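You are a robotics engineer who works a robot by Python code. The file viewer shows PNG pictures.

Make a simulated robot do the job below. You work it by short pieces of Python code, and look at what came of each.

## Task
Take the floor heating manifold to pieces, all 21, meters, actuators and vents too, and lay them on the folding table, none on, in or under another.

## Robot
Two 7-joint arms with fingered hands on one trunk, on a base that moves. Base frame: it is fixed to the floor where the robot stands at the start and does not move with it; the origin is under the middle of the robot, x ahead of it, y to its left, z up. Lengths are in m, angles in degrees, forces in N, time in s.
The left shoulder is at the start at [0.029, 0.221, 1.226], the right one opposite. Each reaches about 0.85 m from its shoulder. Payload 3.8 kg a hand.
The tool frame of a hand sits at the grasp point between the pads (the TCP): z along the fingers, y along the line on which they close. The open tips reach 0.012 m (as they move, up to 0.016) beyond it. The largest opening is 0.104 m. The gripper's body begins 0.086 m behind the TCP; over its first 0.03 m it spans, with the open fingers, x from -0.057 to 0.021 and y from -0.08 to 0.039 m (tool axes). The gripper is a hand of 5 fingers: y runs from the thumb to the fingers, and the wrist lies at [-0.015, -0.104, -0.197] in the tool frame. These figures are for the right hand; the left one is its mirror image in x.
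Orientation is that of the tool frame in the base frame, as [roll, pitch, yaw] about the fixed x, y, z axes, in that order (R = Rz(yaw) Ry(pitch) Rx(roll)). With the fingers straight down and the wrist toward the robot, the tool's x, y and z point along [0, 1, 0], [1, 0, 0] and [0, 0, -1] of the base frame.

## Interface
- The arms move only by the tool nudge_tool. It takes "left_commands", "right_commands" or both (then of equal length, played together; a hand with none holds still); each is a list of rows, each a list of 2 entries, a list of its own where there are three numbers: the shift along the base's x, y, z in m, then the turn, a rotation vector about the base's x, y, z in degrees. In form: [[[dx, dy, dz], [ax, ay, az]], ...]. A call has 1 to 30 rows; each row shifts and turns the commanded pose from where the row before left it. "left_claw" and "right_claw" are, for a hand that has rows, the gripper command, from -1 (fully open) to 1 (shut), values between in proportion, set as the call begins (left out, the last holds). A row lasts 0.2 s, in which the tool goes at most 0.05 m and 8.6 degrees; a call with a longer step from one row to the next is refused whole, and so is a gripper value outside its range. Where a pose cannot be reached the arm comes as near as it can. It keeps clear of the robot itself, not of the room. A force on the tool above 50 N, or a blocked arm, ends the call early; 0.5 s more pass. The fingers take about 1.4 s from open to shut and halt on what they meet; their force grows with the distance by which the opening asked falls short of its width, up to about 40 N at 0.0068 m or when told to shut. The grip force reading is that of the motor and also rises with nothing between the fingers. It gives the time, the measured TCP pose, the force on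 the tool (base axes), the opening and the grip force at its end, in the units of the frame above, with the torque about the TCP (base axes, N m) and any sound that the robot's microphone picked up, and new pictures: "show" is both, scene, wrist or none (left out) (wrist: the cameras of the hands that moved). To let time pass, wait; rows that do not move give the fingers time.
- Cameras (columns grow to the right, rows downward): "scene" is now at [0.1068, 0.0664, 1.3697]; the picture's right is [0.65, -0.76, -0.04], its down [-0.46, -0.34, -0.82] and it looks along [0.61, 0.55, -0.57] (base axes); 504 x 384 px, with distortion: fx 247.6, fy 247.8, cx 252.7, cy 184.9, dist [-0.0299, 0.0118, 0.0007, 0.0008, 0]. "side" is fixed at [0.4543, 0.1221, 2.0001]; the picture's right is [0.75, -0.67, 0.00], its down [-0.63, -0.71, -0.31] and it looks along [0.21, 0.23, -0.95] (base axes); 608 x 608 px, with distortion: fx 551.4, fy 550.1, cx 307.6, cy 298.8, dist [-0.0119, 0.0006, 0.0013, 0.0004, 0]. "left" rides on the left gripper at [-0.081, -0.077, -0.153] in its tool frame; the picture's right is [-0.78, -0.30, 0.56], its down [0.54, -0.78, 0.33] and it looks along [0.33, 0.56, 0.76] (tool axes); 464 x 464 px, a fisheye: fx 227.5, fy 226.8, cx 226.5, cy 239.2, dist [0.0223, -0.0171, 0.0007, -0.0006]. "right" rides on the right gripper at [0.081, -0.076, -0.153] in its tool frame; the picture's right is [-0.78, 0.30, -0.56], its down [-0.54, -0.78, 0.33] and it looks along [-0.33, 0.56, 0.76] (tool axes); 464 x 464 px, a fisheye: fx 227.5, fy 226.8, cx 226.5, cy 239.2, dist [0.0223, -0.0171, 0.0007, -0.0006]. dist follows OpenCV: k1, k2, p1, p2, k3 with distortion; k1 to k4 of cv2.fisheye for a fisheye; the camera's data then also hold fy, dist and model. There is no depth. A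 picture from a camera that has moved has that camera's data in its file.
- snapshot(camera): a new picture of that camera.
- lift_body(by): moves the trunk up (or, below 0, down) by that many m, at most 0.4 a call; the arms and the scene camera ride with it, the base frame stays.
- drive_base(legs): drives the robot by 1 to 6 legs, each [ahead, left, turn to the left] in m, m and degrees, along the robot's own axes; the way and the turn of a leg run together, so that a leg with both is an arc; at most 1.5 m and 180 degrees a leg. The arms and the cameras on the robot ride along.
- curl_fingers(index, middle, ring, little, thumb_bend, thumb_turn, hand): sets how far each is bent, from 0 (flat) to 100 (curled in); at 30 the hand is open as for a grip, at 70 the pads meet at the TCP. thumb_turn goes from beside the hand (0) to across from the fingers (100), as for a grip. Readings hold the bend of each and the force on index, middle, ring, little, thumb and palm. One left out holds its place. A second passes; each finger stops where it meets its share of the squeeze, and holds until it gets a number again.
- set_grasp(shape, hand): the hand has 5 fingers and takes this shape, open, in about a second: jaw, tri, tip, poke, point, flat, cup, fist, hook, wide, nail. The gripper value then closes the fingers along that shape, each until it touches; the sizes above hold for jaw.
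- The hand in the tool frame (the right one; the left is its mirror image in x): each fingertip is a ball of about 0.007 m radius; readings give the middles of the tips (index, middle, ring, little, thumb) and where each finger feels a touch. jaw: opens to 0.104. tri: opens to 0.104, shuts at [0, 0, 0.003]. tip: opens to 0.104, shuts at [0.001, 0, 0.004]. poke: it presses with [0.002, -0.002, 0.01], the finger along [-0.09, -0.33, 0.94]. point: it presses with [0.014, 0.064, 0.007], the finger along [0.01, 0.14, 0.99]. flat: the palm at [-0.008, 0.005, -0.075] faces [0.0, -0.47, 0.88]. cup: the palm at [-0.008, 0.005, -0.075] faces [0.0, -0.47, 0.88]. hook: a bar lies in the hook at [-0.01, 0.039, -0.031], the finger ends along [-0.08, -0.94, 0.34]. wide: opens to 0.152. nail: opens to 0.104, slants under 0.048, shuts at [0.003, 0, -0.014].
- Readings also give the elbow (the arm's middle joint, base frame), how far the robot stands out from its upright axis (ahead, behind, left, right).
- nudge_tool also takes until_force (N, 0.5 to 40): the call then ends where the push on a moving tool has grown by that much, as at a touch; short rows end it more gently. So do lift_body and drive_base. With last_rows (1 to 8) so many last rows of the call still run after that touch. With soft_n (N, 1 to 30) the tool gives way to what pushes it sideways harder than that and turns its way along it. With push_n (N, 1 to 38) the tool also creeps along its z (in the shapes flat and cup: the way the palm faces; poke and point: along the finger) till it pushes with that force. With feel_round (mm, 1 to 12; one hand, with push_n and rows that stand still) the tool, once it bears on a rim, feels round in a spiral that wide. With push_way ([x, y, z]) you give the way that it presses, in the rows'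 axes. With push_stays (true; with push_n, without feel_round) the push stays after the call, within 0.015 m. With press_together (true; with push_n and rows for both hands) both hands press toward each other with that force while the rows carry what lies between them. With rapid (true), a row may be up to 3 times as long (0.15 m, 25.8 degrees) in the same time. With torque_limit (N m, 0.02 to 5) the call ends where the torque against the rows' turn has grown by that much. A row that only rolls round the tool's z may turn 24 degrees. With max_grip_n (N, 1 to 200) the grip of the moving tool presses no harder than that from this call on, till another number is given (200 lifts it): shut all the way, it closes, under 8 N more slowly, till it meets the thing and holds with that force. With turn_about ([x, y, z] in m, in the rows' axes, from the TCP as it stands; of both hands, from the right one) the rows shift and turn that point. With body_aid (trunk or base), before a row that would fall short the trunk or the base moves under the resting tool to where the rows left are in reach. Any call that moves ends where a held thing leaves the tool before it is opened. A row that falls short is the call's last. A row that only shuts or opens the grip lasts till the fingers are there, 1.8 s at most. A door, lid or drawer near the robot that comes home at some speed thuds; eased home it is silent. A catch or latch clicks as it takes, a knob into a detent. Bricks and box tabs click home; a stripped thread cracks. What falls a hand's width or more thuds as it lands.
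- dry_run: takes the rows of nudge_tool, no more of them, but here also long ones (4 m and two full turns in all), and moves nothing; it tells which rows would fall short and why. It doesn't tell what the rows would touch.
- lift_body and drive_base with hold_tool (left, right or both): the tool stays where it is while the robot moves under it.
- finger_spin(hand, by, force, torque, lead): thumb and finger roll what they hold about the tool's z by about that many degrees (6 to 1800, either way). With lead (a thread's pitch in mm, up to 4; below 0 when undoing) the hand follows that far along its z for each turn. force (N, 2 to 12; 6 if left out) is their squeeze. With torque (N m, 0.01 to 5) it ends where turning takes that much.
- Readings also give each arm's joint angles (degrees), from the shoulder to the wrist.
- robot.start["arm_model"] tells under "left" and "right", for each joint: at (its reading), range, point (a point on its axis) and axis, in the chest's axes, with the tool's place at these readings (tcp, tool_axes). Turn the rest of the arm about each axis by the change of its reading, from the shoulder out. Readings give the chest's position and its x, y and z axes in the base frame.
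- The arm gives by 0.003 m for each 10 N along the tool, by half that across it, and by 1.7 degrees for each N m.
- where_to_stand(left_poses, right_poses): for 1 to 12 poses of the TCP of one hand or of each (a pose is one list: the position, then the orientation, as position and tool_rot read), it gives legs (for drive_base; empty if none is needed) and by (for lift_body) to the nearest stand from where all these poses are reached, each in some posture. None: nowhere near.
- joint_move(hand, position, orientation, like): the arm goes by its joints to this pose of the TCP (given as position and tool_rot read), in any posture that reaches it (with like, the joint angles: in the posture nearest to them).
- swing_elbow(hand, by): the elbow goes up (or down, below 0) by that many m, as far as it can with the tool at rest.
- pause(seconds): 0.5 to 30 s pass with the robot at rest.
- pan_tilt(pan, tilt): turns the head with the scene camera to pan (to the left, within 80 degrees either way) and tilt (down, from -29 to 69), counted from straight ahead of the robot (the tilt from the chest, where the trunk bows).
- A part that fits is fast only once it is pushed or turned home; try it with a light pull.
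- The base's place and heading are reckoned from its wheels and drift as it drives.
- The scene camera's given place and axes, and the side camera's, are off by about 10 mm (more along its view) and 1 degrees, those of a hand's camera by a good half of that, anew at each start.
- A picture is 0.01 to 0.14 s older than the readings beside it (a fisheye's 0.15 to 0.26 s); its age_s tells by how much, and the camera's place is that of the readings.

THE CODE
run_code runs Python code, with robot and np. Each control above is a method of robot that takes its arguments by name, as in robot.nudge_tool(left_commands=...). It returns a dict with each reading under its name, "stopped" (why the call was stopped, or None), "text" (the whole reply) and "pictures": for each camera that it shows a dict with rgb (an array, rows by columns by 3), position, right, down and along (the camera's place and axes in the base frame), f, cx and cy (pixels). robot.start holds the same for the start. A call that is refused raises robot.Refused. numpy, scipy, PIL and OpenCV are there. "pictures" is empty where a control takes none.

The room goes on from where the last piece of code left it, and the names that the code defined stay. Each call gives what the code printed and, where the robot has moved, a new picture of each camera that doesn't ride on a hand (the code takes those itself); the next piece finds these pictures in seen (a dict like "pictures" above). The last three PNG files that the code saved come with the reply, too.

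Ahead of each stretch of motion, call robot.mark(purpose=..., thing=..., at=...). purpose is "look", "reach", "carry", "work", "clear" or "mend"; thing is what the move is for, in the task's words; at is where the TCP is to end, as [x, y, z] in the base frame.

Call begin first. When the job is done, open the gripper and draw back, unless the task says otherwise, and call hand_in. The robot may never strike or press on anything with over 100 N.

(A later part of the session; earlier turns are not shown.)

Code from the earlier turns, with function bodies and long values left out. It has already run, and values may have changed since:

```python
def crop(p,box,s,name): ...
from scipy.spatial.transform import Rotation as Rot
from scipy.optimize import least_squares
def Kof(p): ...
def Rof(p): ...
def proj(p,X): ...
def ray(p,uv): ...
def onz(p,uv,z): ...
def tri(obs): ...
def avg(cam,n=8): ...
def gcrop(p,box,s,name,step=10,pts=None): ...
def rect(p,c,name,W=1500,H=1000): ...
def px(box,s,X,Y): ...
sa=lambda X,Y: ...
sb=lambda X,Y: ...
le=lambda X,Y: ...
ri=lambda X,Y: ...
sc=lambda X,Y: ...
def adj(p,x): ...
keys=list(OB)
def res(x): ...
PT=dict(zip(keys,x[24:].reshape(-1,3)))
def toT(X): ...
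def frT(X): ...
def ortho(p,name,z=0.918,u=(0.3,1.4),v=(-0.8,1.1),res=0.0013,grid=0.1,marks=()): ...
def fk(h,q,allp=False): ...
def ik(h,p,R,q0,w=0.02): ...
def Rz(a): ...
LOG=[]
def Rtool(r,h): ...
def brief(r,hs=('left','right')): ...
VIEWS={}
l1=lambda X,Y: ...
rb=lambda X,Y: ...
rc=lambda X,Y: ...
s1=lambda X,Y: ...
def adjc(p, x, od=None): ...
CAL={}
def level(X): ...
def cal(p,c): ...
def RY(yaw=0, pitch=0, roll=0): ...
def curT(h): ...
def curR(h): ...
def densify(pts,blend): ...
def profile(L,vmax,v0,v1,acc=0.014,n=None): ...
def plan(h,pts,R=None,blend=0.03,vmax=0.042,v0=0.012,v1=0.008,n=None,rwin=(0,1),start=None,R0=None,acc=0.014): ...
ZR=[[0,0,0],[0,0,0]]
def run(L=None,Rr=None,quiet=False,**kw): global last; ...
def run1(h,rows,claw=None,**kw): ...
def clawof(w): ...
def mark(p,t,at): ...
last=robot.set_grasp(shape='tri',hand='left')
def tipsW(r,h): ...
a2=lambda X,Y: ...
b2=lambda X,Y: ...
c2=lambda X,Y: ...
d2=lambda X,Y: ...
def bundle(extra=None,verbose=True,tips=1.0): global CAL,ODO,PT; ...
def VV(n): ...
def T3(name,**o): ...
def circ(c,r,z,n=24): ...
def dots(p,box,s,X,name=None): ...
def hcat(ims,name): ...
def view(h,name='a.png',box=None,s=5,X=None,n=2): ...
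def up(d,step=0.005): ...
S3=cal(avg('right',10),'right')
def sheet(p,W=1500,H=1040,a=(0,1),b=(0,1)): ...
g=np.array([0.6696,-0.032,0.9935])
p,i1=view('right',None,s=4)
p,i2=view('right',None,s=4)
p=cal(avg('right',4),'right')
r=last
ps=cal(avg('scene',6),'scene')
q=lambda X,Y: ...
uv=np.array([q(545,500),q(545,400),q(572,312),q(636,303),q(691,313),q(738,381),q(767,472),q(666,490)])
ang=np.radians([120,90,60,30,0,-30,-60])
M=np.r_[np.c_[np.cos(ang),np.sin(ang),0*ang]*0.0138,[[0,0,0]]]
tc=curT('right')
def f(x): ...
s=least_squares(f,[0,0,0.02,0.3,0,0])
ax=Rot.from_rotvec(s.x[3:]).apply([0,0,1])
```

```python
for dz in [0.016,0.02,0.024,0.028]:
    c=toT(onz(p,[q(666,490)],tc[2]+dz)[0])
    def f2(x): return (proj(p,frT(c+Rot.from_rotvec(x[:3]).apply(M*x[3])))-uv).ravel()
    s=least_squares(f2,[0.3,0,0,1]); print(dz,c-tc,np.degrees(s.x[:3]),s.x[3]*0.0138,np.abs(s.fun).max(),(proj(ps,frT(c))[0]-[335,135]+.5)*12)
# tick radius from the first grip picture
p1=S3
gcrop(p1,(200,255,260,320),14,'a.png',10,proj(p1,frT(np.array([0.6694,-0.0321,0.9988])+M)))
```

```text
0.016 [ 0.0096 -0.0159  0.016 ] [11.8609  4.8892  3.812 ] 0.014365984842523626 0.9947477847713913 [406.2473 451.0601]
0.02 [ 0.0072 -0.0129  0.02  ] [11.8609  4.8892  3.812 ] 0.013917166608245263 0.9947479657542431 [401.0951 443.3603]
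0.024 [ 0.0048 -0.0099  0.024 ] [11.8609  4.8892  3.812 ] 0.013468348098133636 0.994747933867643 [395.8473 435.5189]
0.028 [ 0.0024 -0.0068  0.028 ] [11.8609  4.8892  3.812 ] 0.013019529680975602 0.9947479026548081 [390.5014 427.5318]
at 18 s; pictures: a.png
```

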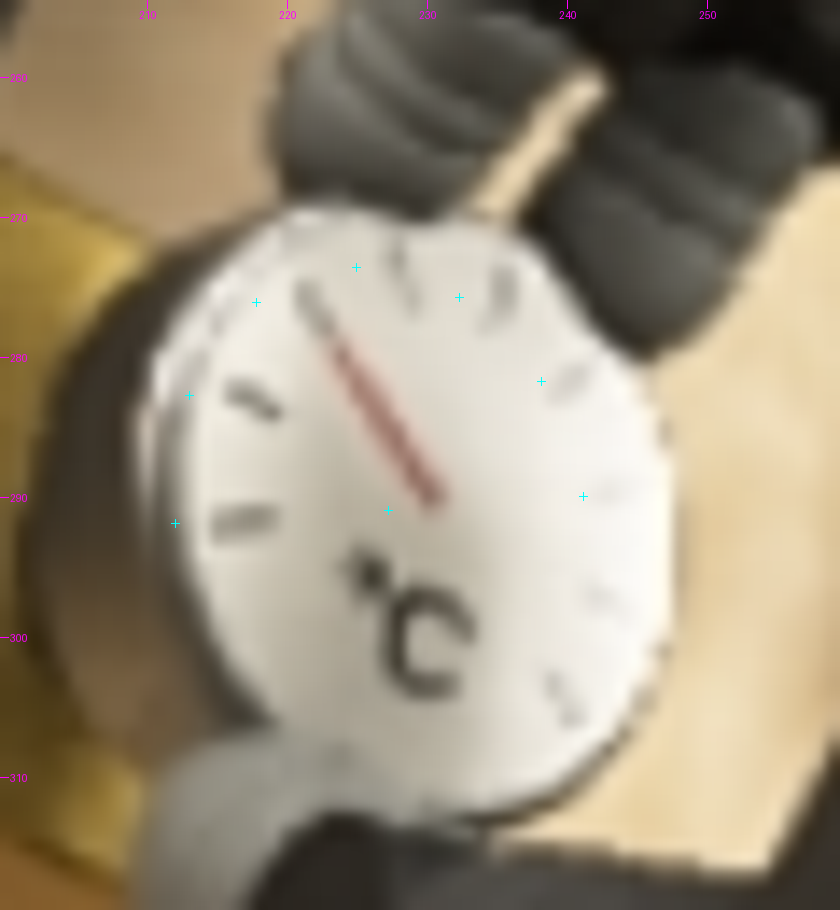

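```python
g=np.array([0.64,-0.098,0.924])
mark('carry','front thermometer',[g[0],g[1],0.912])
r=run1('right',plan('right',[[0.668,-0.034,1.015],[g[0],g[1],1.015],g],RY(roll=-9),blend=[0.01,0.03],v1=0.006,rwin=(0.1,0.8)))
r=run1('right',up(-0.018,0.003),until_force=2.5)
p,_=view('right')
```

```text
t=19.9 stopped=None
 right T=[ 0.6393 -0.0964  0.9256] rot=[-8.9  0.  -0.2] F=[-0.   0.1  0.4] M=[ 0.02 -0.03 -0.03] w=0.0154 g=20.8 ff=[6.7, 10.5, 0.0, 0.1, 15.8, 0.0]
 * right_touch: [[0.0046, 0.0097, 0.0023], [-0.008, 0.0112, 0.0016], -, -, [-0.0017, -0.0085, 0.0003]]
 * right joints allow a turn about the tool's z of: [310.0, -30.0]
t=21.7 stopped=stopped in row 6 (right hand): the force on the tool changed by as much as was asked; the commanded pose now lies on the row's line, as far along as the tool got
 right T=[ 0.6402 -0.0974  0.9125] rot=[-8.9  0.  -0.2] F=[0.1 0.3 0.2] M=[-0.01  0.02  0.  ] w=0.0152 g=25.7 ff=[9.6, 13.7, 0.0, 0.1, 20.2, 0.0]
 * right_touch: [[0.0045, 0.0086, 0.0041], [-0.0077, 0.0106, 0.0036], -, -, [-0.0017, -0.0092, 0.0012]]
 * right joints allow a turn about the tool's z of: [310.0, -30.0]
 * stopped in row 6 (right hand): the force on the tool changed by as much as was asked; the commanded pose now lies on the row's line, as far along as the tool got
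at 22 s; pictures: scene, side, a.png
```

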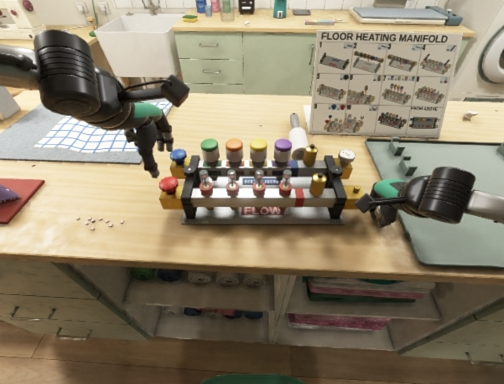

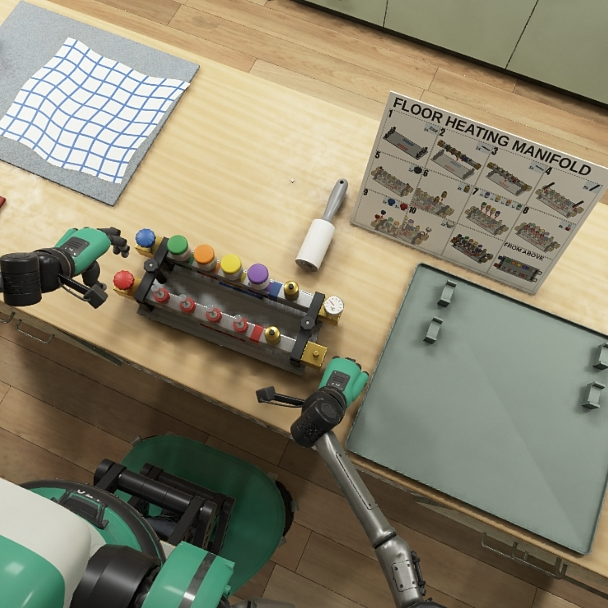

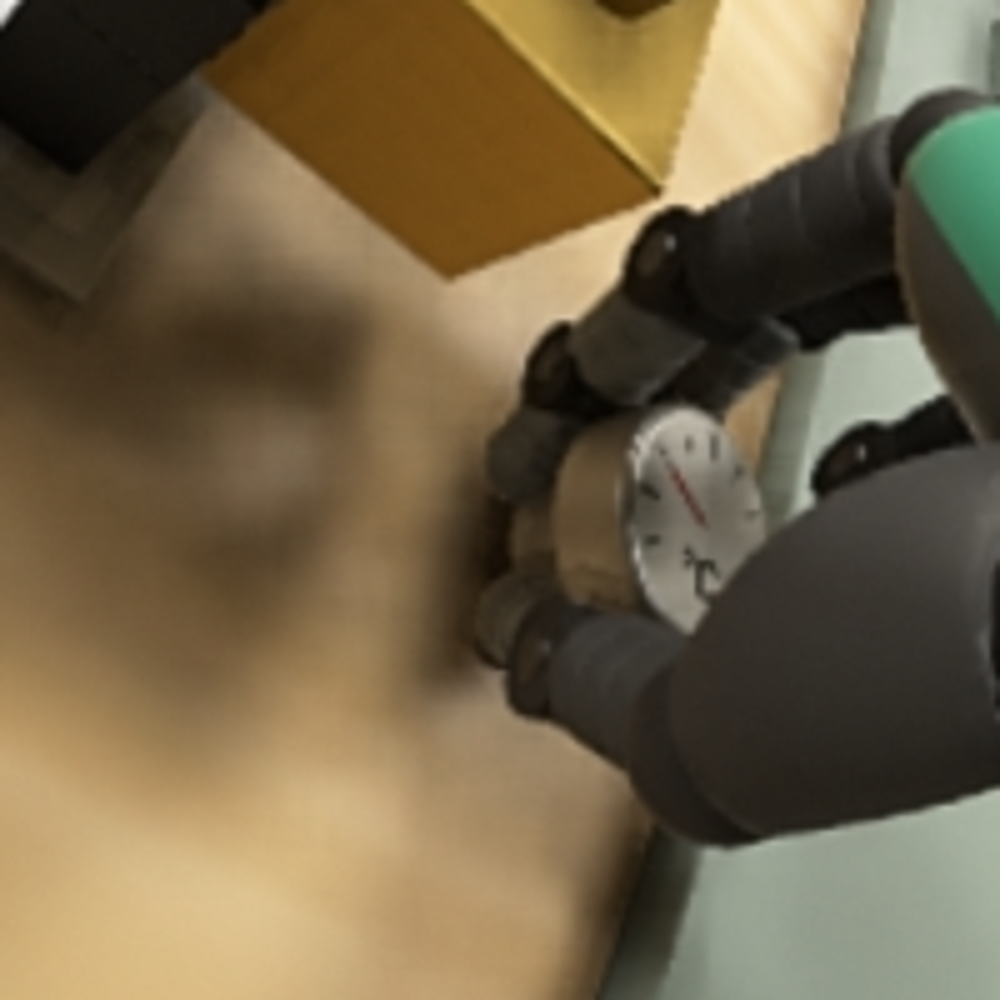

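```python
c=curT('right')
mark('clear','front thermometer',[c[0],c[1],0.96])
r=run1('right',[[[0,0,0.0005],[0,0,0]]]*3+plan('right',[c+[0,-0.002,0.05]],start=c+[0,0,0.0015],v0=0.008,v1=0.015),claw=clawof(0.058))
p,_=view('right')
```

```text
t=25.4 stopped=None
 right T=[ 0.6399 -0.1007  0.9614] rot=[-8.9  0.  -0.2] F=[-1.   0.1  1. ] M=[0.   0.02 0.01] w=0.0584 g=0.1 ff=[0.1, 0.0, 0.0, 0.1, 0.0, 0.0]
 * right joints allow a turn about the tool's z of: [310.0, -30.0]
at 25 s; pictures: scene, side, a.png
```

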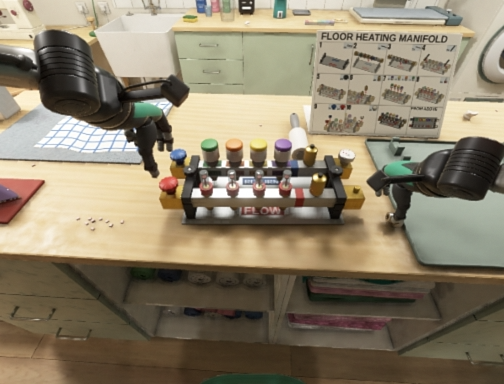

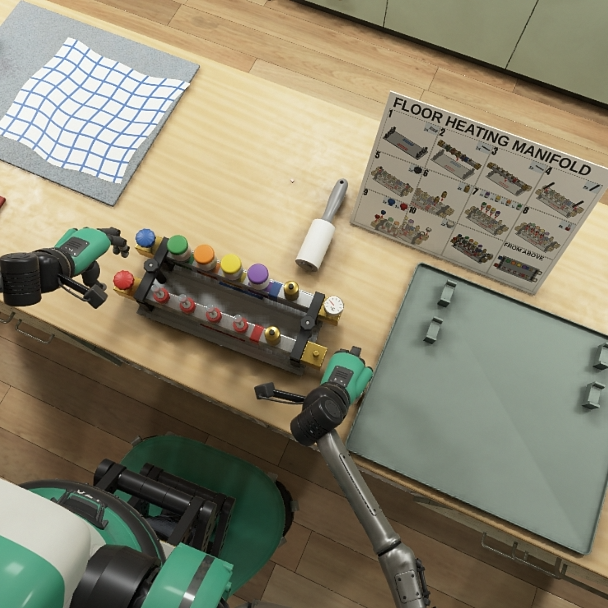

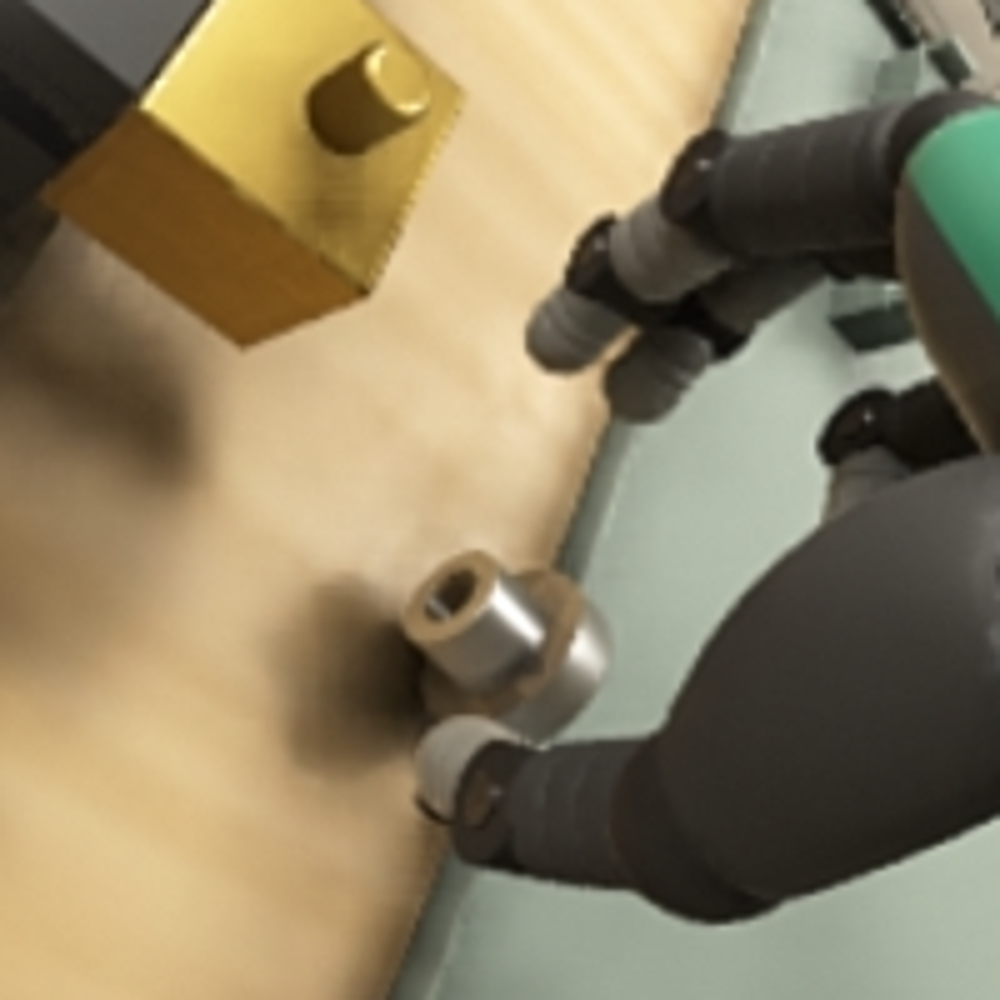

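```python
S4=avg('right',4)
gcrop(S3,(110,170,290,340),6,'a.png',10,proj(S3,np.array([PT[k] for k in ['thF','thB','nutR','ventF','plFR']])))
gcrop(cal(S4,'right'),(0,0,464,464),2.5,'b.png',20,proj(cal(S4,'right'),np.array([PT[k] for k in keys])))
ps=cal(avg('scene',4),'scene'); gcrop(ps,(335,170,425,250),10,'c.png',10)
```

```text
at 25 s; pictures: a.png, b.png, c.png
```

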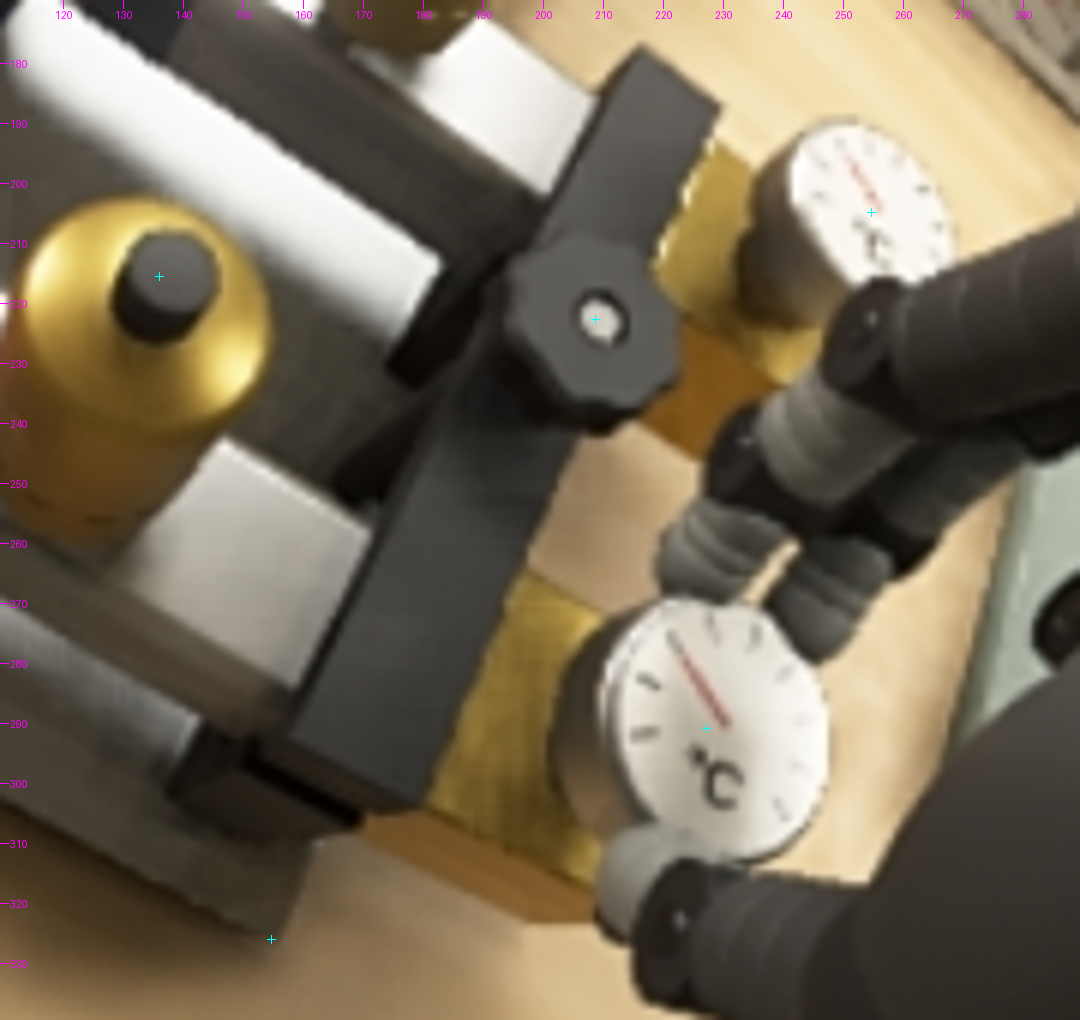

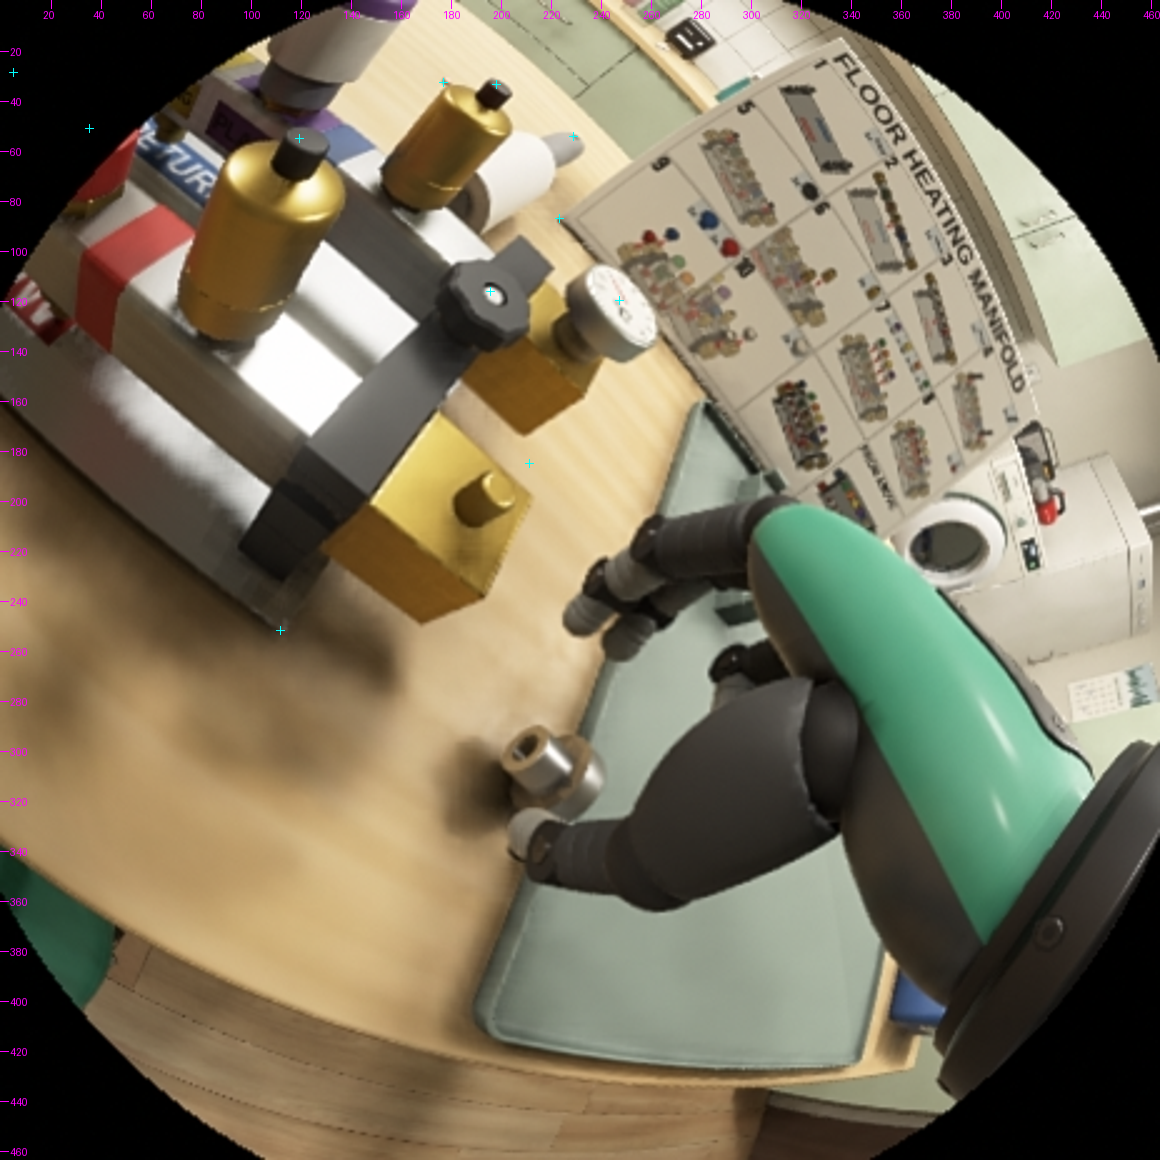

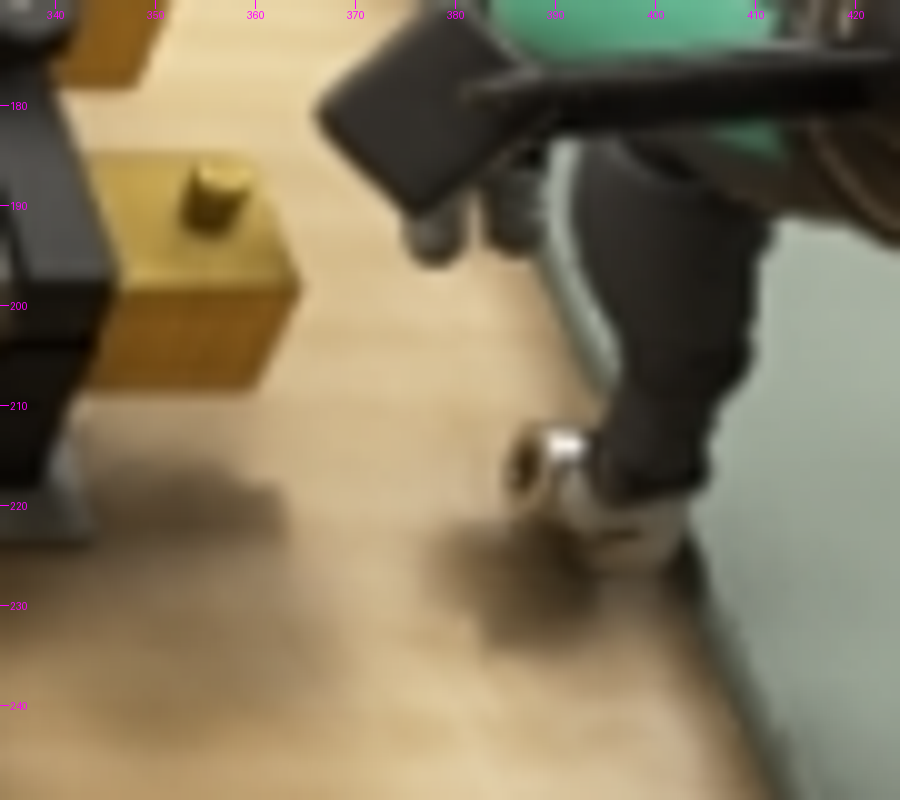

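```python
def uncal(p,c):
    x=CAL[c]; Rn=Rof(p); Rc=(Rn.T@Rot.from_rotvec(-x[3:6]).as_matrix()).T; q=dict(p); q['position']=p['position']-Rc.T@x[:3]; q['right'],q['down'],q['along']=Rc; return q
a3=lambda X,Y:px((110,170),6,X,Y); b4=lambda X,Y:px((0,0),2.5,X,Y)
VIEWS['right3']=('right',uncal(S3,'right'),1,dict(thB=a3(876,209),nutR=a3(599,321),ventF=a3(171,270),plFR=a3(272,938)))
VIEWS['right4']=('right',S4,1,dict(thB=b4(621,303),nutR=b4(495,295),ventF=b4(305,142),ventB=b4(499,87),plFR=b4(281,628)))
bundle(level); T={k:toT(v) for k,v in PT.items()}
p=cal(S4,'right'); ps=cal(avg('scene',4),'scene')
gcrop(p,(185,275,255,345),14,'a.png',10)
X,e=tri([(p,px((120,180),5,451,595)),(ps,px((335,170),10,523,468))]); print('hole',toT(X),e)
print('tray edge',toT(onz(p,[b4(545,790),b4(585,700),b4(480,990),b4(697,405)],0.905)))
```

```text
cost 77.27350173471578 odo [-0.0022 -0.0041  0.0001]
side [-0.8886  7.8699  1.4333  0.3367 -0.0367 -0.0573]
scene [ -2.5671   2.4719 -21.924   -0.0473   0.2291  -0.0471]
left [ 0.6445 -1.1634  8.8175 -0.333  -0.0888 -0.0669]
right [-3.5507 -4.1261 14.0084 -0.1109  0.3155 -0.3536]
side0 rms 0.25 {}
scene0 rms 0.20 {}
left0 rms 0.37 {'ventF': [-0.6, -1.2]}
right0 rms 0.17 {}
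left1 rms 0.28 {}
right1 rms 0.28 {}
scene1 rms 0.26 {}
left2 rms 0.19 {}
right2 rms 0.29 {}
right3 rms 0.26 {}
right4 rms 0.28 {}
tipsleft rms 0.76 {'i': [0.3, -1.2], 'm': [1.0, 0.2]}
tipsright rms 0.87 {'m': [-1.4, -0.8], 't': [1.1, 0.2]}
blue [0.7643 0.3654 0.9986] [1.1 1.  1.5]
red [0.6688 0.3655 0.9987] [0.9 0.9 1.5]
nutL [0.7171 0.3314 0.9933] [0.9 0.8 1.4]
nutR [0.7176 0.0018 0.9933] [1.1 0.7 1.4]
green [0.7647 0.2888 1.0277] [1.  0.8 1.4]
orange [0.7653 0.2321 1.0281] [1.  0.7 1.3]
yellow [0.7652 0.1765 1.0282] [1.  0.7 1.3]
purple [0.7654 0.121  1.0278] [1.1 0.7 1.3]
ventB [0.766  0.0541 1.0234] [1.1 0.7 1.3]
ventF [0.6695 0.0536 1.0231] [0.9 0.6 1.3]
thB [ 0.7662 -0.0321  0.9983] [1.3 0.7 1.4]
thF [ 0.67   -0.0326  0.9984] [1.1 0.7 1.4]
m1 [0.6691 0.2885 0.9887] [0.9 0.7 1.4]
m2 [0.6692 0.2327 0.9886] [0.9 0.7 1.5]
m3 [0.6693 0.1767 0.9886] [0.9 0.7 1.4]
m4 [0.6694 0.1206 0.9886] [0.9 0.7 1.4]
plFR [ 0.6337 -0.0172  0.9032] [1.  0.7 1.6]
plFL [0.6327 0.3502 0.9033] [0.9 0.9 1.6]
speck [1.0402 0.1637 0.9022] [2.1 1.2 2. ]
rollhole [1.0574 0.0531 0.9367] [2.3 1.1 1.9]
sheetBL [0.9868 0.0066 0.9046] [2.5 1.4 2.4]
hole [ 0.6411 -0.1125  0.9205] [array([-0.4, -0.1]), array([ 0.2, -0.1])]
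tray edge [[ 0.6356 -0.1405  0.905 ]
 [ 0.6825 -0.1457  0.905 ]
 [ 0.5484 -0.143   0.905 ]
 [ 0.9479 -0.1654  0.905 ]]
at 25 s; pictures: a.png
```

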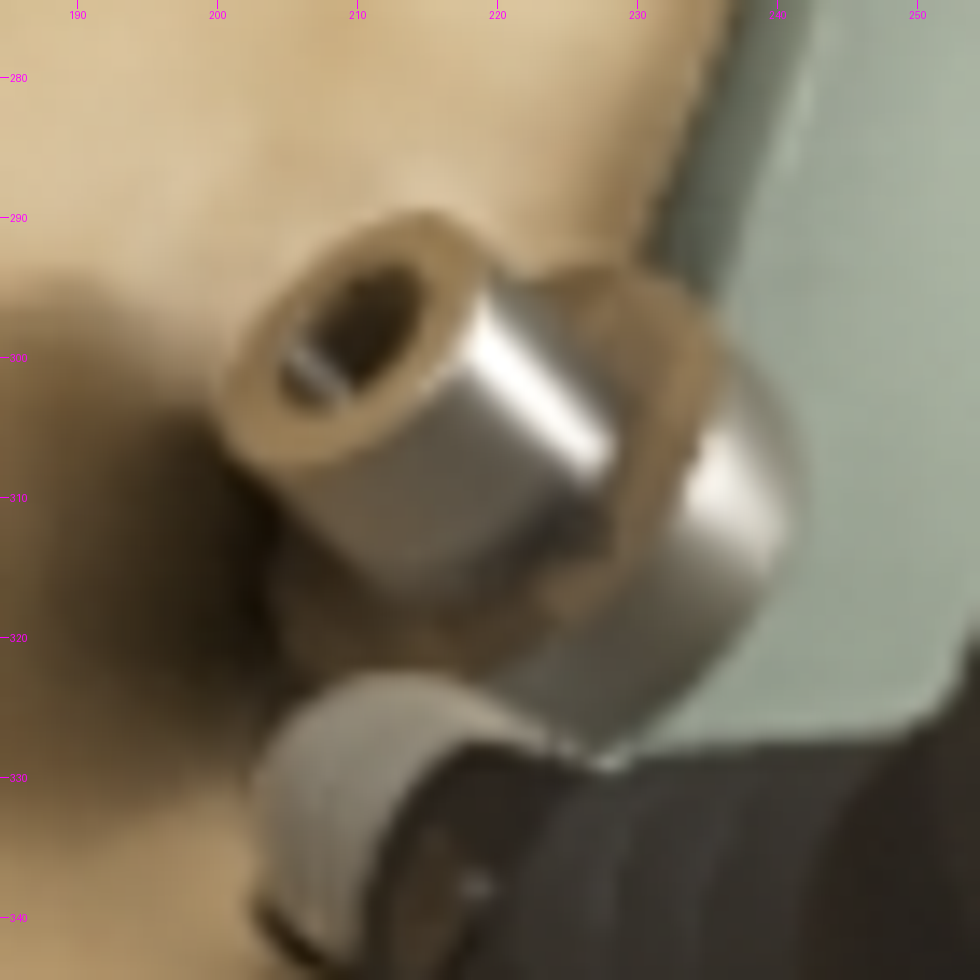

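```python
def short(r,h):
    ex=[l for l in r['text'].split('\n') if l.startswith('heard') or l.startswith(h+'_touch') or 'short' in l or 'left the' in l]
    print('t=%.1f'%r['t'],h,toT(r[h+'_position']),'F',np.round(toT(r[h+'_ft_force']),1),'w %.4f g %.1f'%(r[h+'_gripper_width'],r[h+'_finger_force']),r[h+'_finger forces'],(r['stopped'] or '')[:70],ex)
def go(h,rows,claw=None,**kw):
    global last
    if claw is not None: kw[h+'_claw']=float(claw)
    kw[h+'_commands']=rows
    last=robot.nudge_tool(**kw); LOG.append(last); short(last,h); return last
def reach(h,name,g,zc,w=None,R=None,via=(),blend=0.025):
    c=curT(h); g=np.array(g,float); mark('reach',name,g)
    pts=([[c[0],c[1],zc]] if c[2]<zc-0.005 else [])+list(via)+[[g[0],g[1],zc],g]
    r=go(h,plan(h,pts,RY() if R is None else R,blend=blend,v1=0.005,rwin=(0.1,0.75)),None if w is None else clawof(w))
    assert not r['stopped']; return r
def grip(h,g,N):
    e=np.array(g)-curT(h); e=np.where(np.abs(e)>0.0012,e*0.8,0)
    rows=([[frT(e).tolist(),[0,0,0]]] if np.any(e) else [])+[ZR]
    return go(h,rows,1,max_grip_n=N)
def pull(h,name,d=0.014,F=20):
    mark('work',name,curT(h)+[0,0,d]); return go(h,up(d,0.005),until_force=F)
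g=[0.7662,-0.0321,0.996]
reach('right','rear thermometer',g,1.03)
grip('right',g,30); _,i1=view('right',None,s=4)
pull('right','rear thermometer'); _,i2=view('right',None,s=4); hcat([i1,i2],'a.png')
```

```text
t=27.7 right [ 0.7669 -0.0309  0.9951] F [-0.3  0.6  0.2] w 0.0584 g 0.1 [0.1, 0.0, 0.0, 0.0, 0.1, 0.0]  []
t=28.5 right [ 0.7669 -0.0326  0.995 ] F [ 0.1  0.  -0.1] w 0.0408 g 0.0 [0.0, 0.0, 0.0, 0.0, 0.0, 0.0]  []
t=29.6 right [ 0.7663 -0.0328  1.0091] F [-0.   0.1  0.1] w 0.0158 g 0.1 [0.1, 0.1, 0.0, 0.0, 0.0, 0.0]  []
at 30 s; pictures: scene, side, a.png
```

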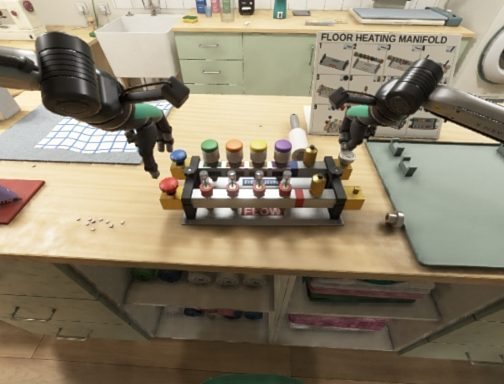

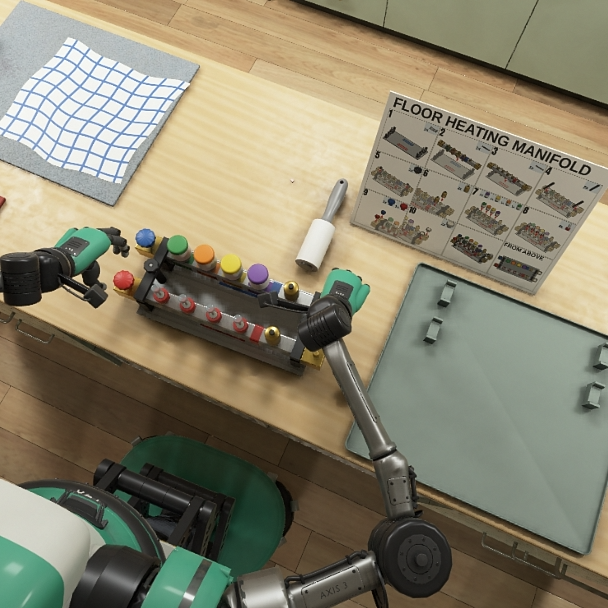

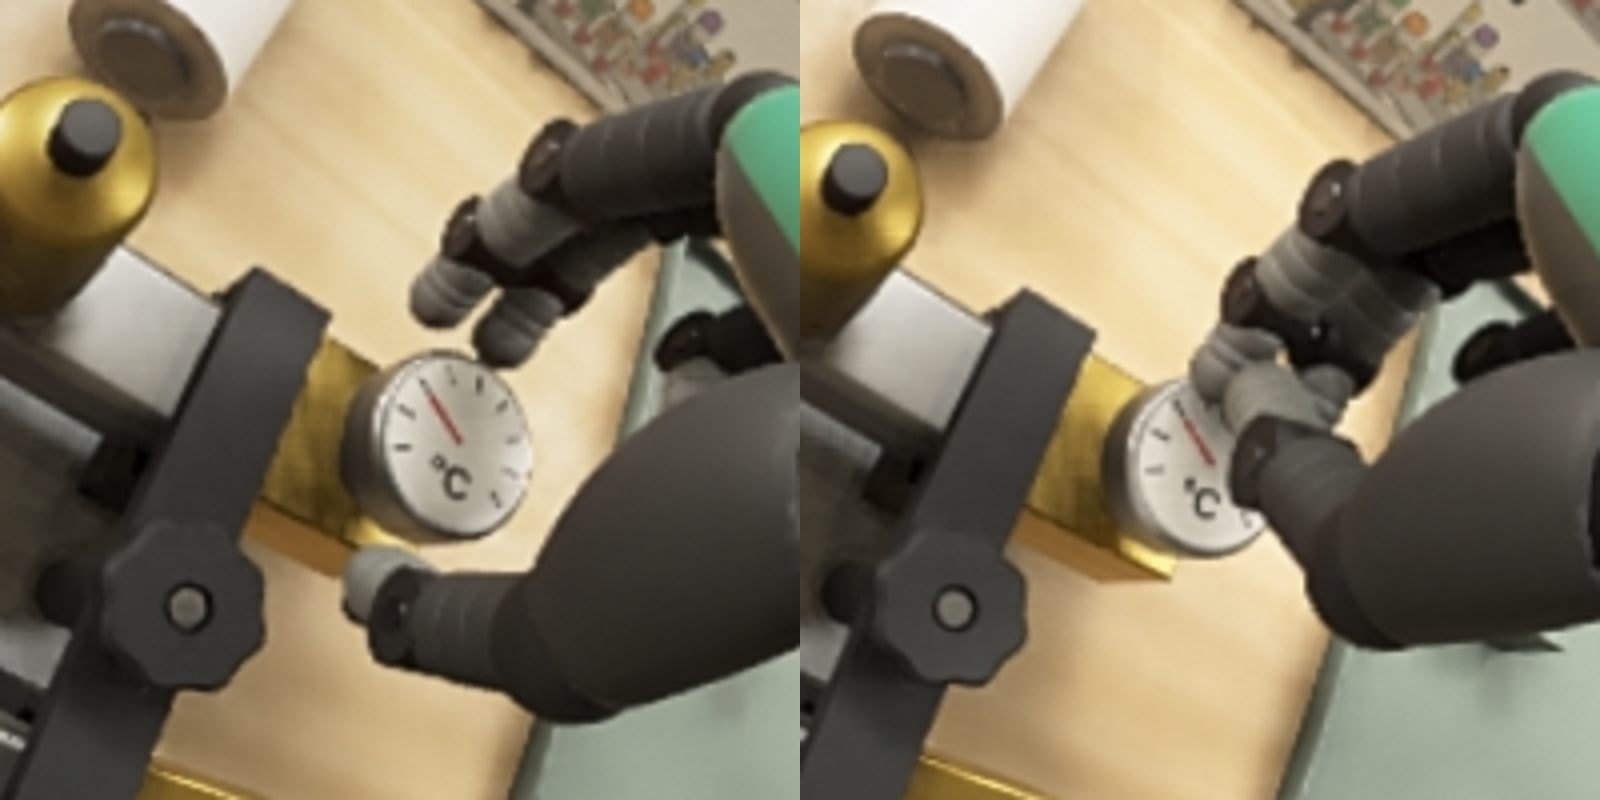

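```python
def grip(h,g,N):
    e=np.array(g)-curT(h)
    if np.abs(e).max()>0.0028: print('correct',e); go(h,[[frT(e).tolist(),[0,0,0]]])
    r=go(h,[ZR],1,max_grip_n=N)
    if r[h+'_finger_force']<0.6*N: r=go(h,[ZR,ZR])
    assert r[h+'_finger_force']>0.5*N; return r
mark('mend','rear thermometer',g)
go('right',[ZR],clawof(0.054))
go('right',plan('right',[np.array(g)-[0,0,0.0005]],RY(),v0=0.005,v1=0.005))
grip('right',g,30); _,i1=view('right',None,s=4)
pull('right','rear thermometer'); _,i2=view('right',None,s=4); hcat([i1,i2],'a.png')
```

```text
t=30.7 right [ 0.7664 -0.0327  1.0088] F [ 0.7 -0.   0. ] w 0.0530 g 0.1 [0.0, 0.1, 0.0, 0.0, 0.1, 0.0]  []
t=31.5 right [ 0.7654 -0.0316  0.9969] F [-0.2 -0.7  0.2] w 0.0532 g 0.0 [0.1, 0.0, 0.1, 0.0, 0.0, 0.0]  []
t=33.0 right [ 0.7657 -0.0315  0.997 ] F [ 0.7 -0.   0.5] w 0.0321 g 15.0 [1.9, 1.4, 0.1, 0.1, 2.9, 0.0]  ['right_touch: [[0.0067, 0.015, 0.0043], [-0.0081, 0.0156, 0.0046], -, -, [0.0005, -0.0198, 0.0033]]']
t=33.8 right [ 0.7653 -0.0309  0.997 ] F [-1.   1.8  0.5] w 0.0278 g 21.3 [8.8, 9.9, 0.0, 0.0, 19.0, 0.1]  ['right_touch: [[0.0056, 0.0141, 0.004], [-0.0086, 0.017, 0.0042], -, -, [-0.0003, -0.0185, 0.003]]']
t=35.5 right [ 0.7653 -0.0307  1.0112] F [ 0.6 -0.6  0. ] w 0.0252 g 20.5 [8.1, 10.9, 0.0, 0.0, 19.7, 0.1]  ['right_touch: [[0.0072, 0.0145, 0.0038], [-0.009, 0.0155, 0.0043], -, -, [-0.0008, -0.0192, 0.0032]]', 'heard: pop']
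at 36 s; pictures: scene, side, a.png
```

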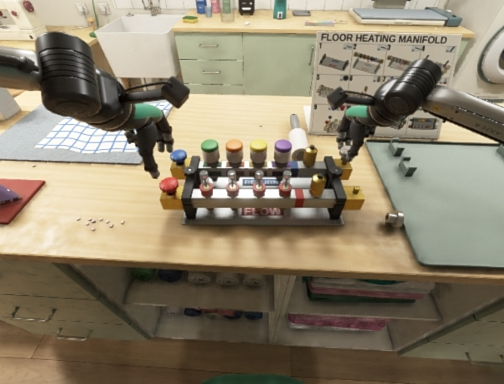

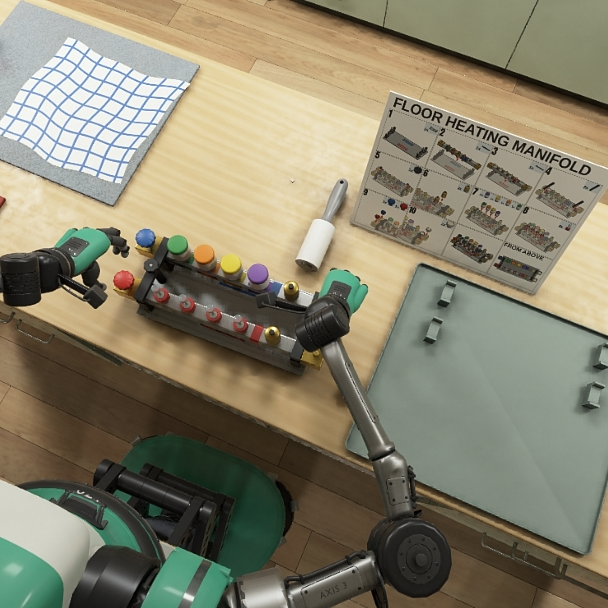

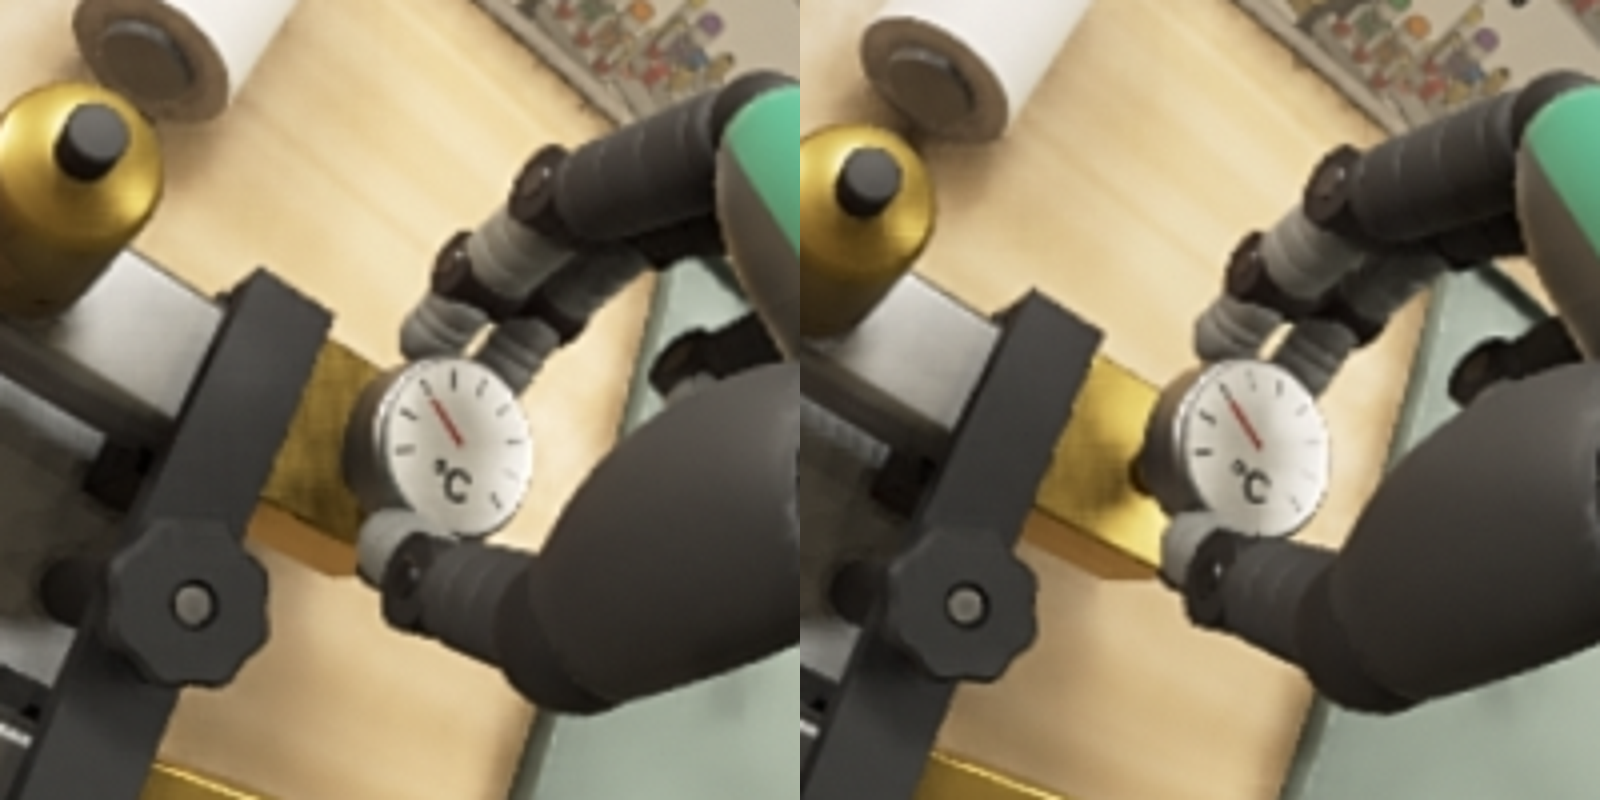

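```python
def grip(h,g,N):
    e=np.array(g)-curT(h)
    if np.abs(e).max()>0.0028: print('correct',e); go(h,[[frT(e).tolist(),[0,0,0]]])
    r=go(h,[ZR]*3,1,max_grip_n=N)
    if r[h+'_finger forces'][4]<min(10,0.5*N): r=go(h,[ZR,ZR])
    assert r[h+'_finger forces'][4]>min(8,0.4*N); return r
def carry(h,name,t,zc,R=None,via=(),blend=0.025,gap=0.006,F=2.0):
    c=curT(h); t=np.array(t,float); mark('carry',name,t)
    pts=([[c[0],c[1],zc]] if c[2]<zc-0.003 else [])+list(via)+[[t[0],t[1],zc],t+[0,0,gap]]
    r=go(h,plan(h,pts,RY() if R is None else R,blend=blend,v1=0.005,rwin=(0.1,0.8)))
    assert not r['stopped'] and r[h+'_finger forces'][4]>2
    d=curT(h)[2]-t[2]+0.006
    r=go(h,up(-d,0.0025),until_force=F); return r
def letgo(h,name,w,dz=0.045):
    c=curT(h); mark('clear',name,c+[0,0,dz])
    return go(h,[ZR]+plan(h,[c+[0,0,dz]],v0=0.008,v1=0.02),clawof(w))
carry('right','rear thermometer',[0.735,-0.097,0.9255],1.025,blend=[0.012,0.02])
_,i1=view('right','a.png',s=4)
```

```text
t=37.8 right [ 0.7345 -0.0971  0.9309] F [-1.  -0.2 -0.5] w 0.0253 g 20.9 [9.0, 10.6, 0.0, 0.0, 18.6, 0.0]  ['right_touch: [[0.0056, 0.0151, 0.0043], [-0.0082, 0.0164, 0.0035], -, -, [-0.0008, -0.0188, 0.0027]]']
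t=39.2 right [ 0.7343 -0.0965  0.9272] F [ 0.4 -0.4  0. ] w 0.0262 g 24.3 [10.5, 13.5, 0.1, 0.0, 22.4, 0.0] stopped in row 5 (right hand): the force on the tool changed by as muc ['right_touch: [[0.0061, 0.014, 0.0037], [-0.009, 0.0171, 0.0043], -, -, [-0.0011, -0.019, 0.0032]]']
at 39 s; pictures: scene, side, a.png
```

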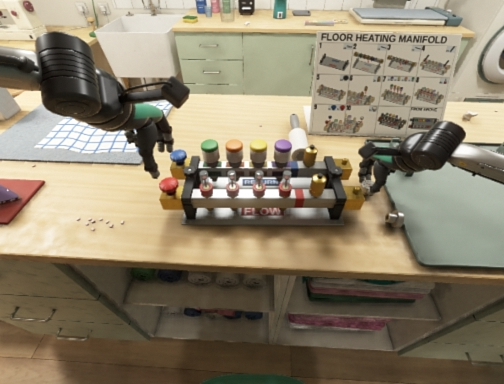

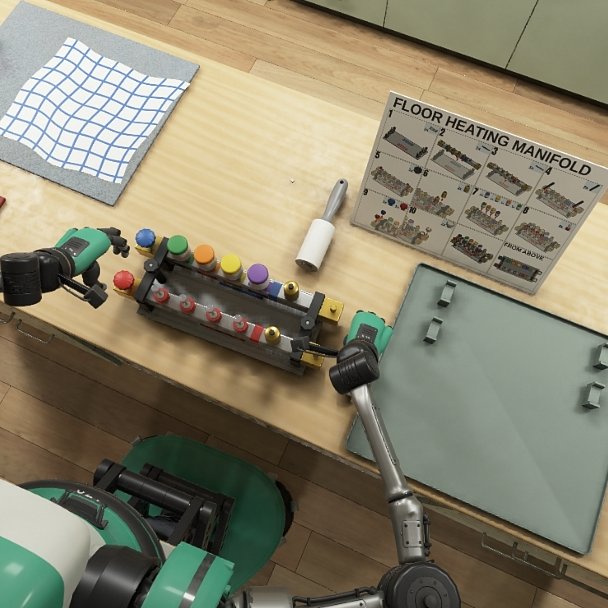

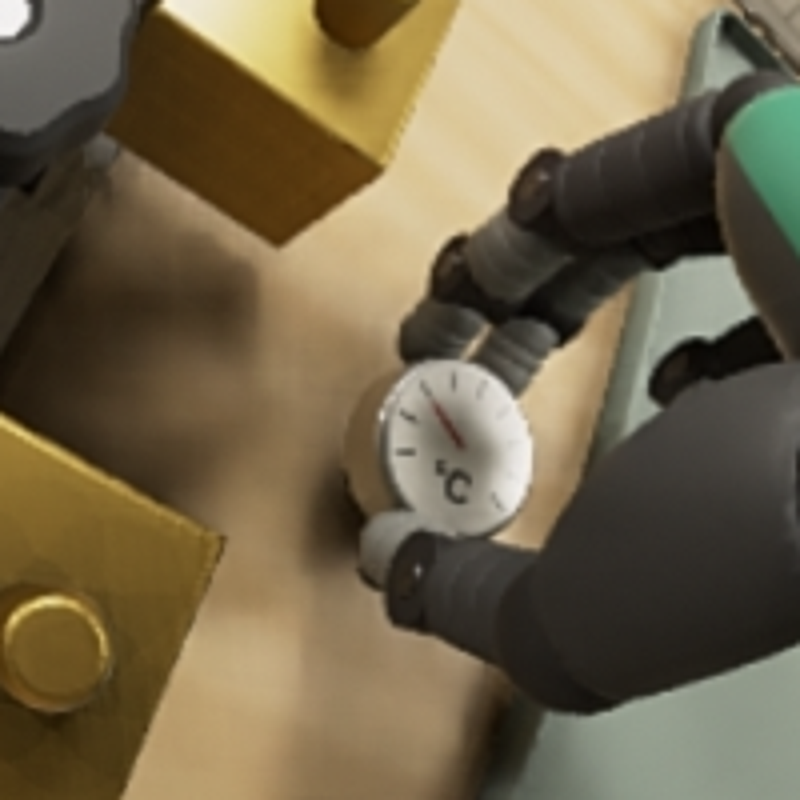

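```python
letgo('right','rear thermometer',0.052); _,i0=view('right',None,s=2.6)
g=[0.766,0.0538,1.000]
reach('right','rear vent',g,1.055,blend=0.03)
grip('right',g,30); _,i1=view('right',None,s=2.6)
pull('right','rear vent'); _,i2=view('right',None,s=2.6); hcat([i0,i1,i2],'a.png')
```

```text
t=41.6 right [ 0.7365 -0.0972  0.9716] F [-0.4 -0.3  0. ] w 0.0518 g 0.0 [0.0, 0.0, 0.0, 0.0, 0.0, 0.1]  []
t=43.9 right [0.7661 0.0536 0.9989] F [-0.4  0.1 -0.7] w 0.0518 g 0.0 [0.1, 0.0, 0.1, 0.0, 0.0, 0.0]  []
t=46.0 right [0.7659 0.0533 0.9991] F [1.2 0.7 0.8] w 0.0179 g 21.5 [9.9, 11.2, 0.0, 0.0, 19.6, 0.0]  ['right_touch: [[0.0068, 0.0117, 0.0047], [-0.0069, 0.0112, 0.0037], -, -, [0.0002, -0.0151, 0.0026]]']
t=47.3 right [0.7664 0.0519 1.0018] F [-0.1 -4.2 -4.5] w 0.0142 g 29.8 [13.3, 21.4, 0.0, 0.1, 28.8, 0.0] stopped in row 3 (right hand): the force on the tool changed by as muc ['right_touch: [[0.0089, 0.0108, 0.0033], [-0.0018, 0.0117, 0.0056], -, -, [0.0016, -0.0168, 0.0033]]']
at 47 s; pictures: scene, side, a.png
```

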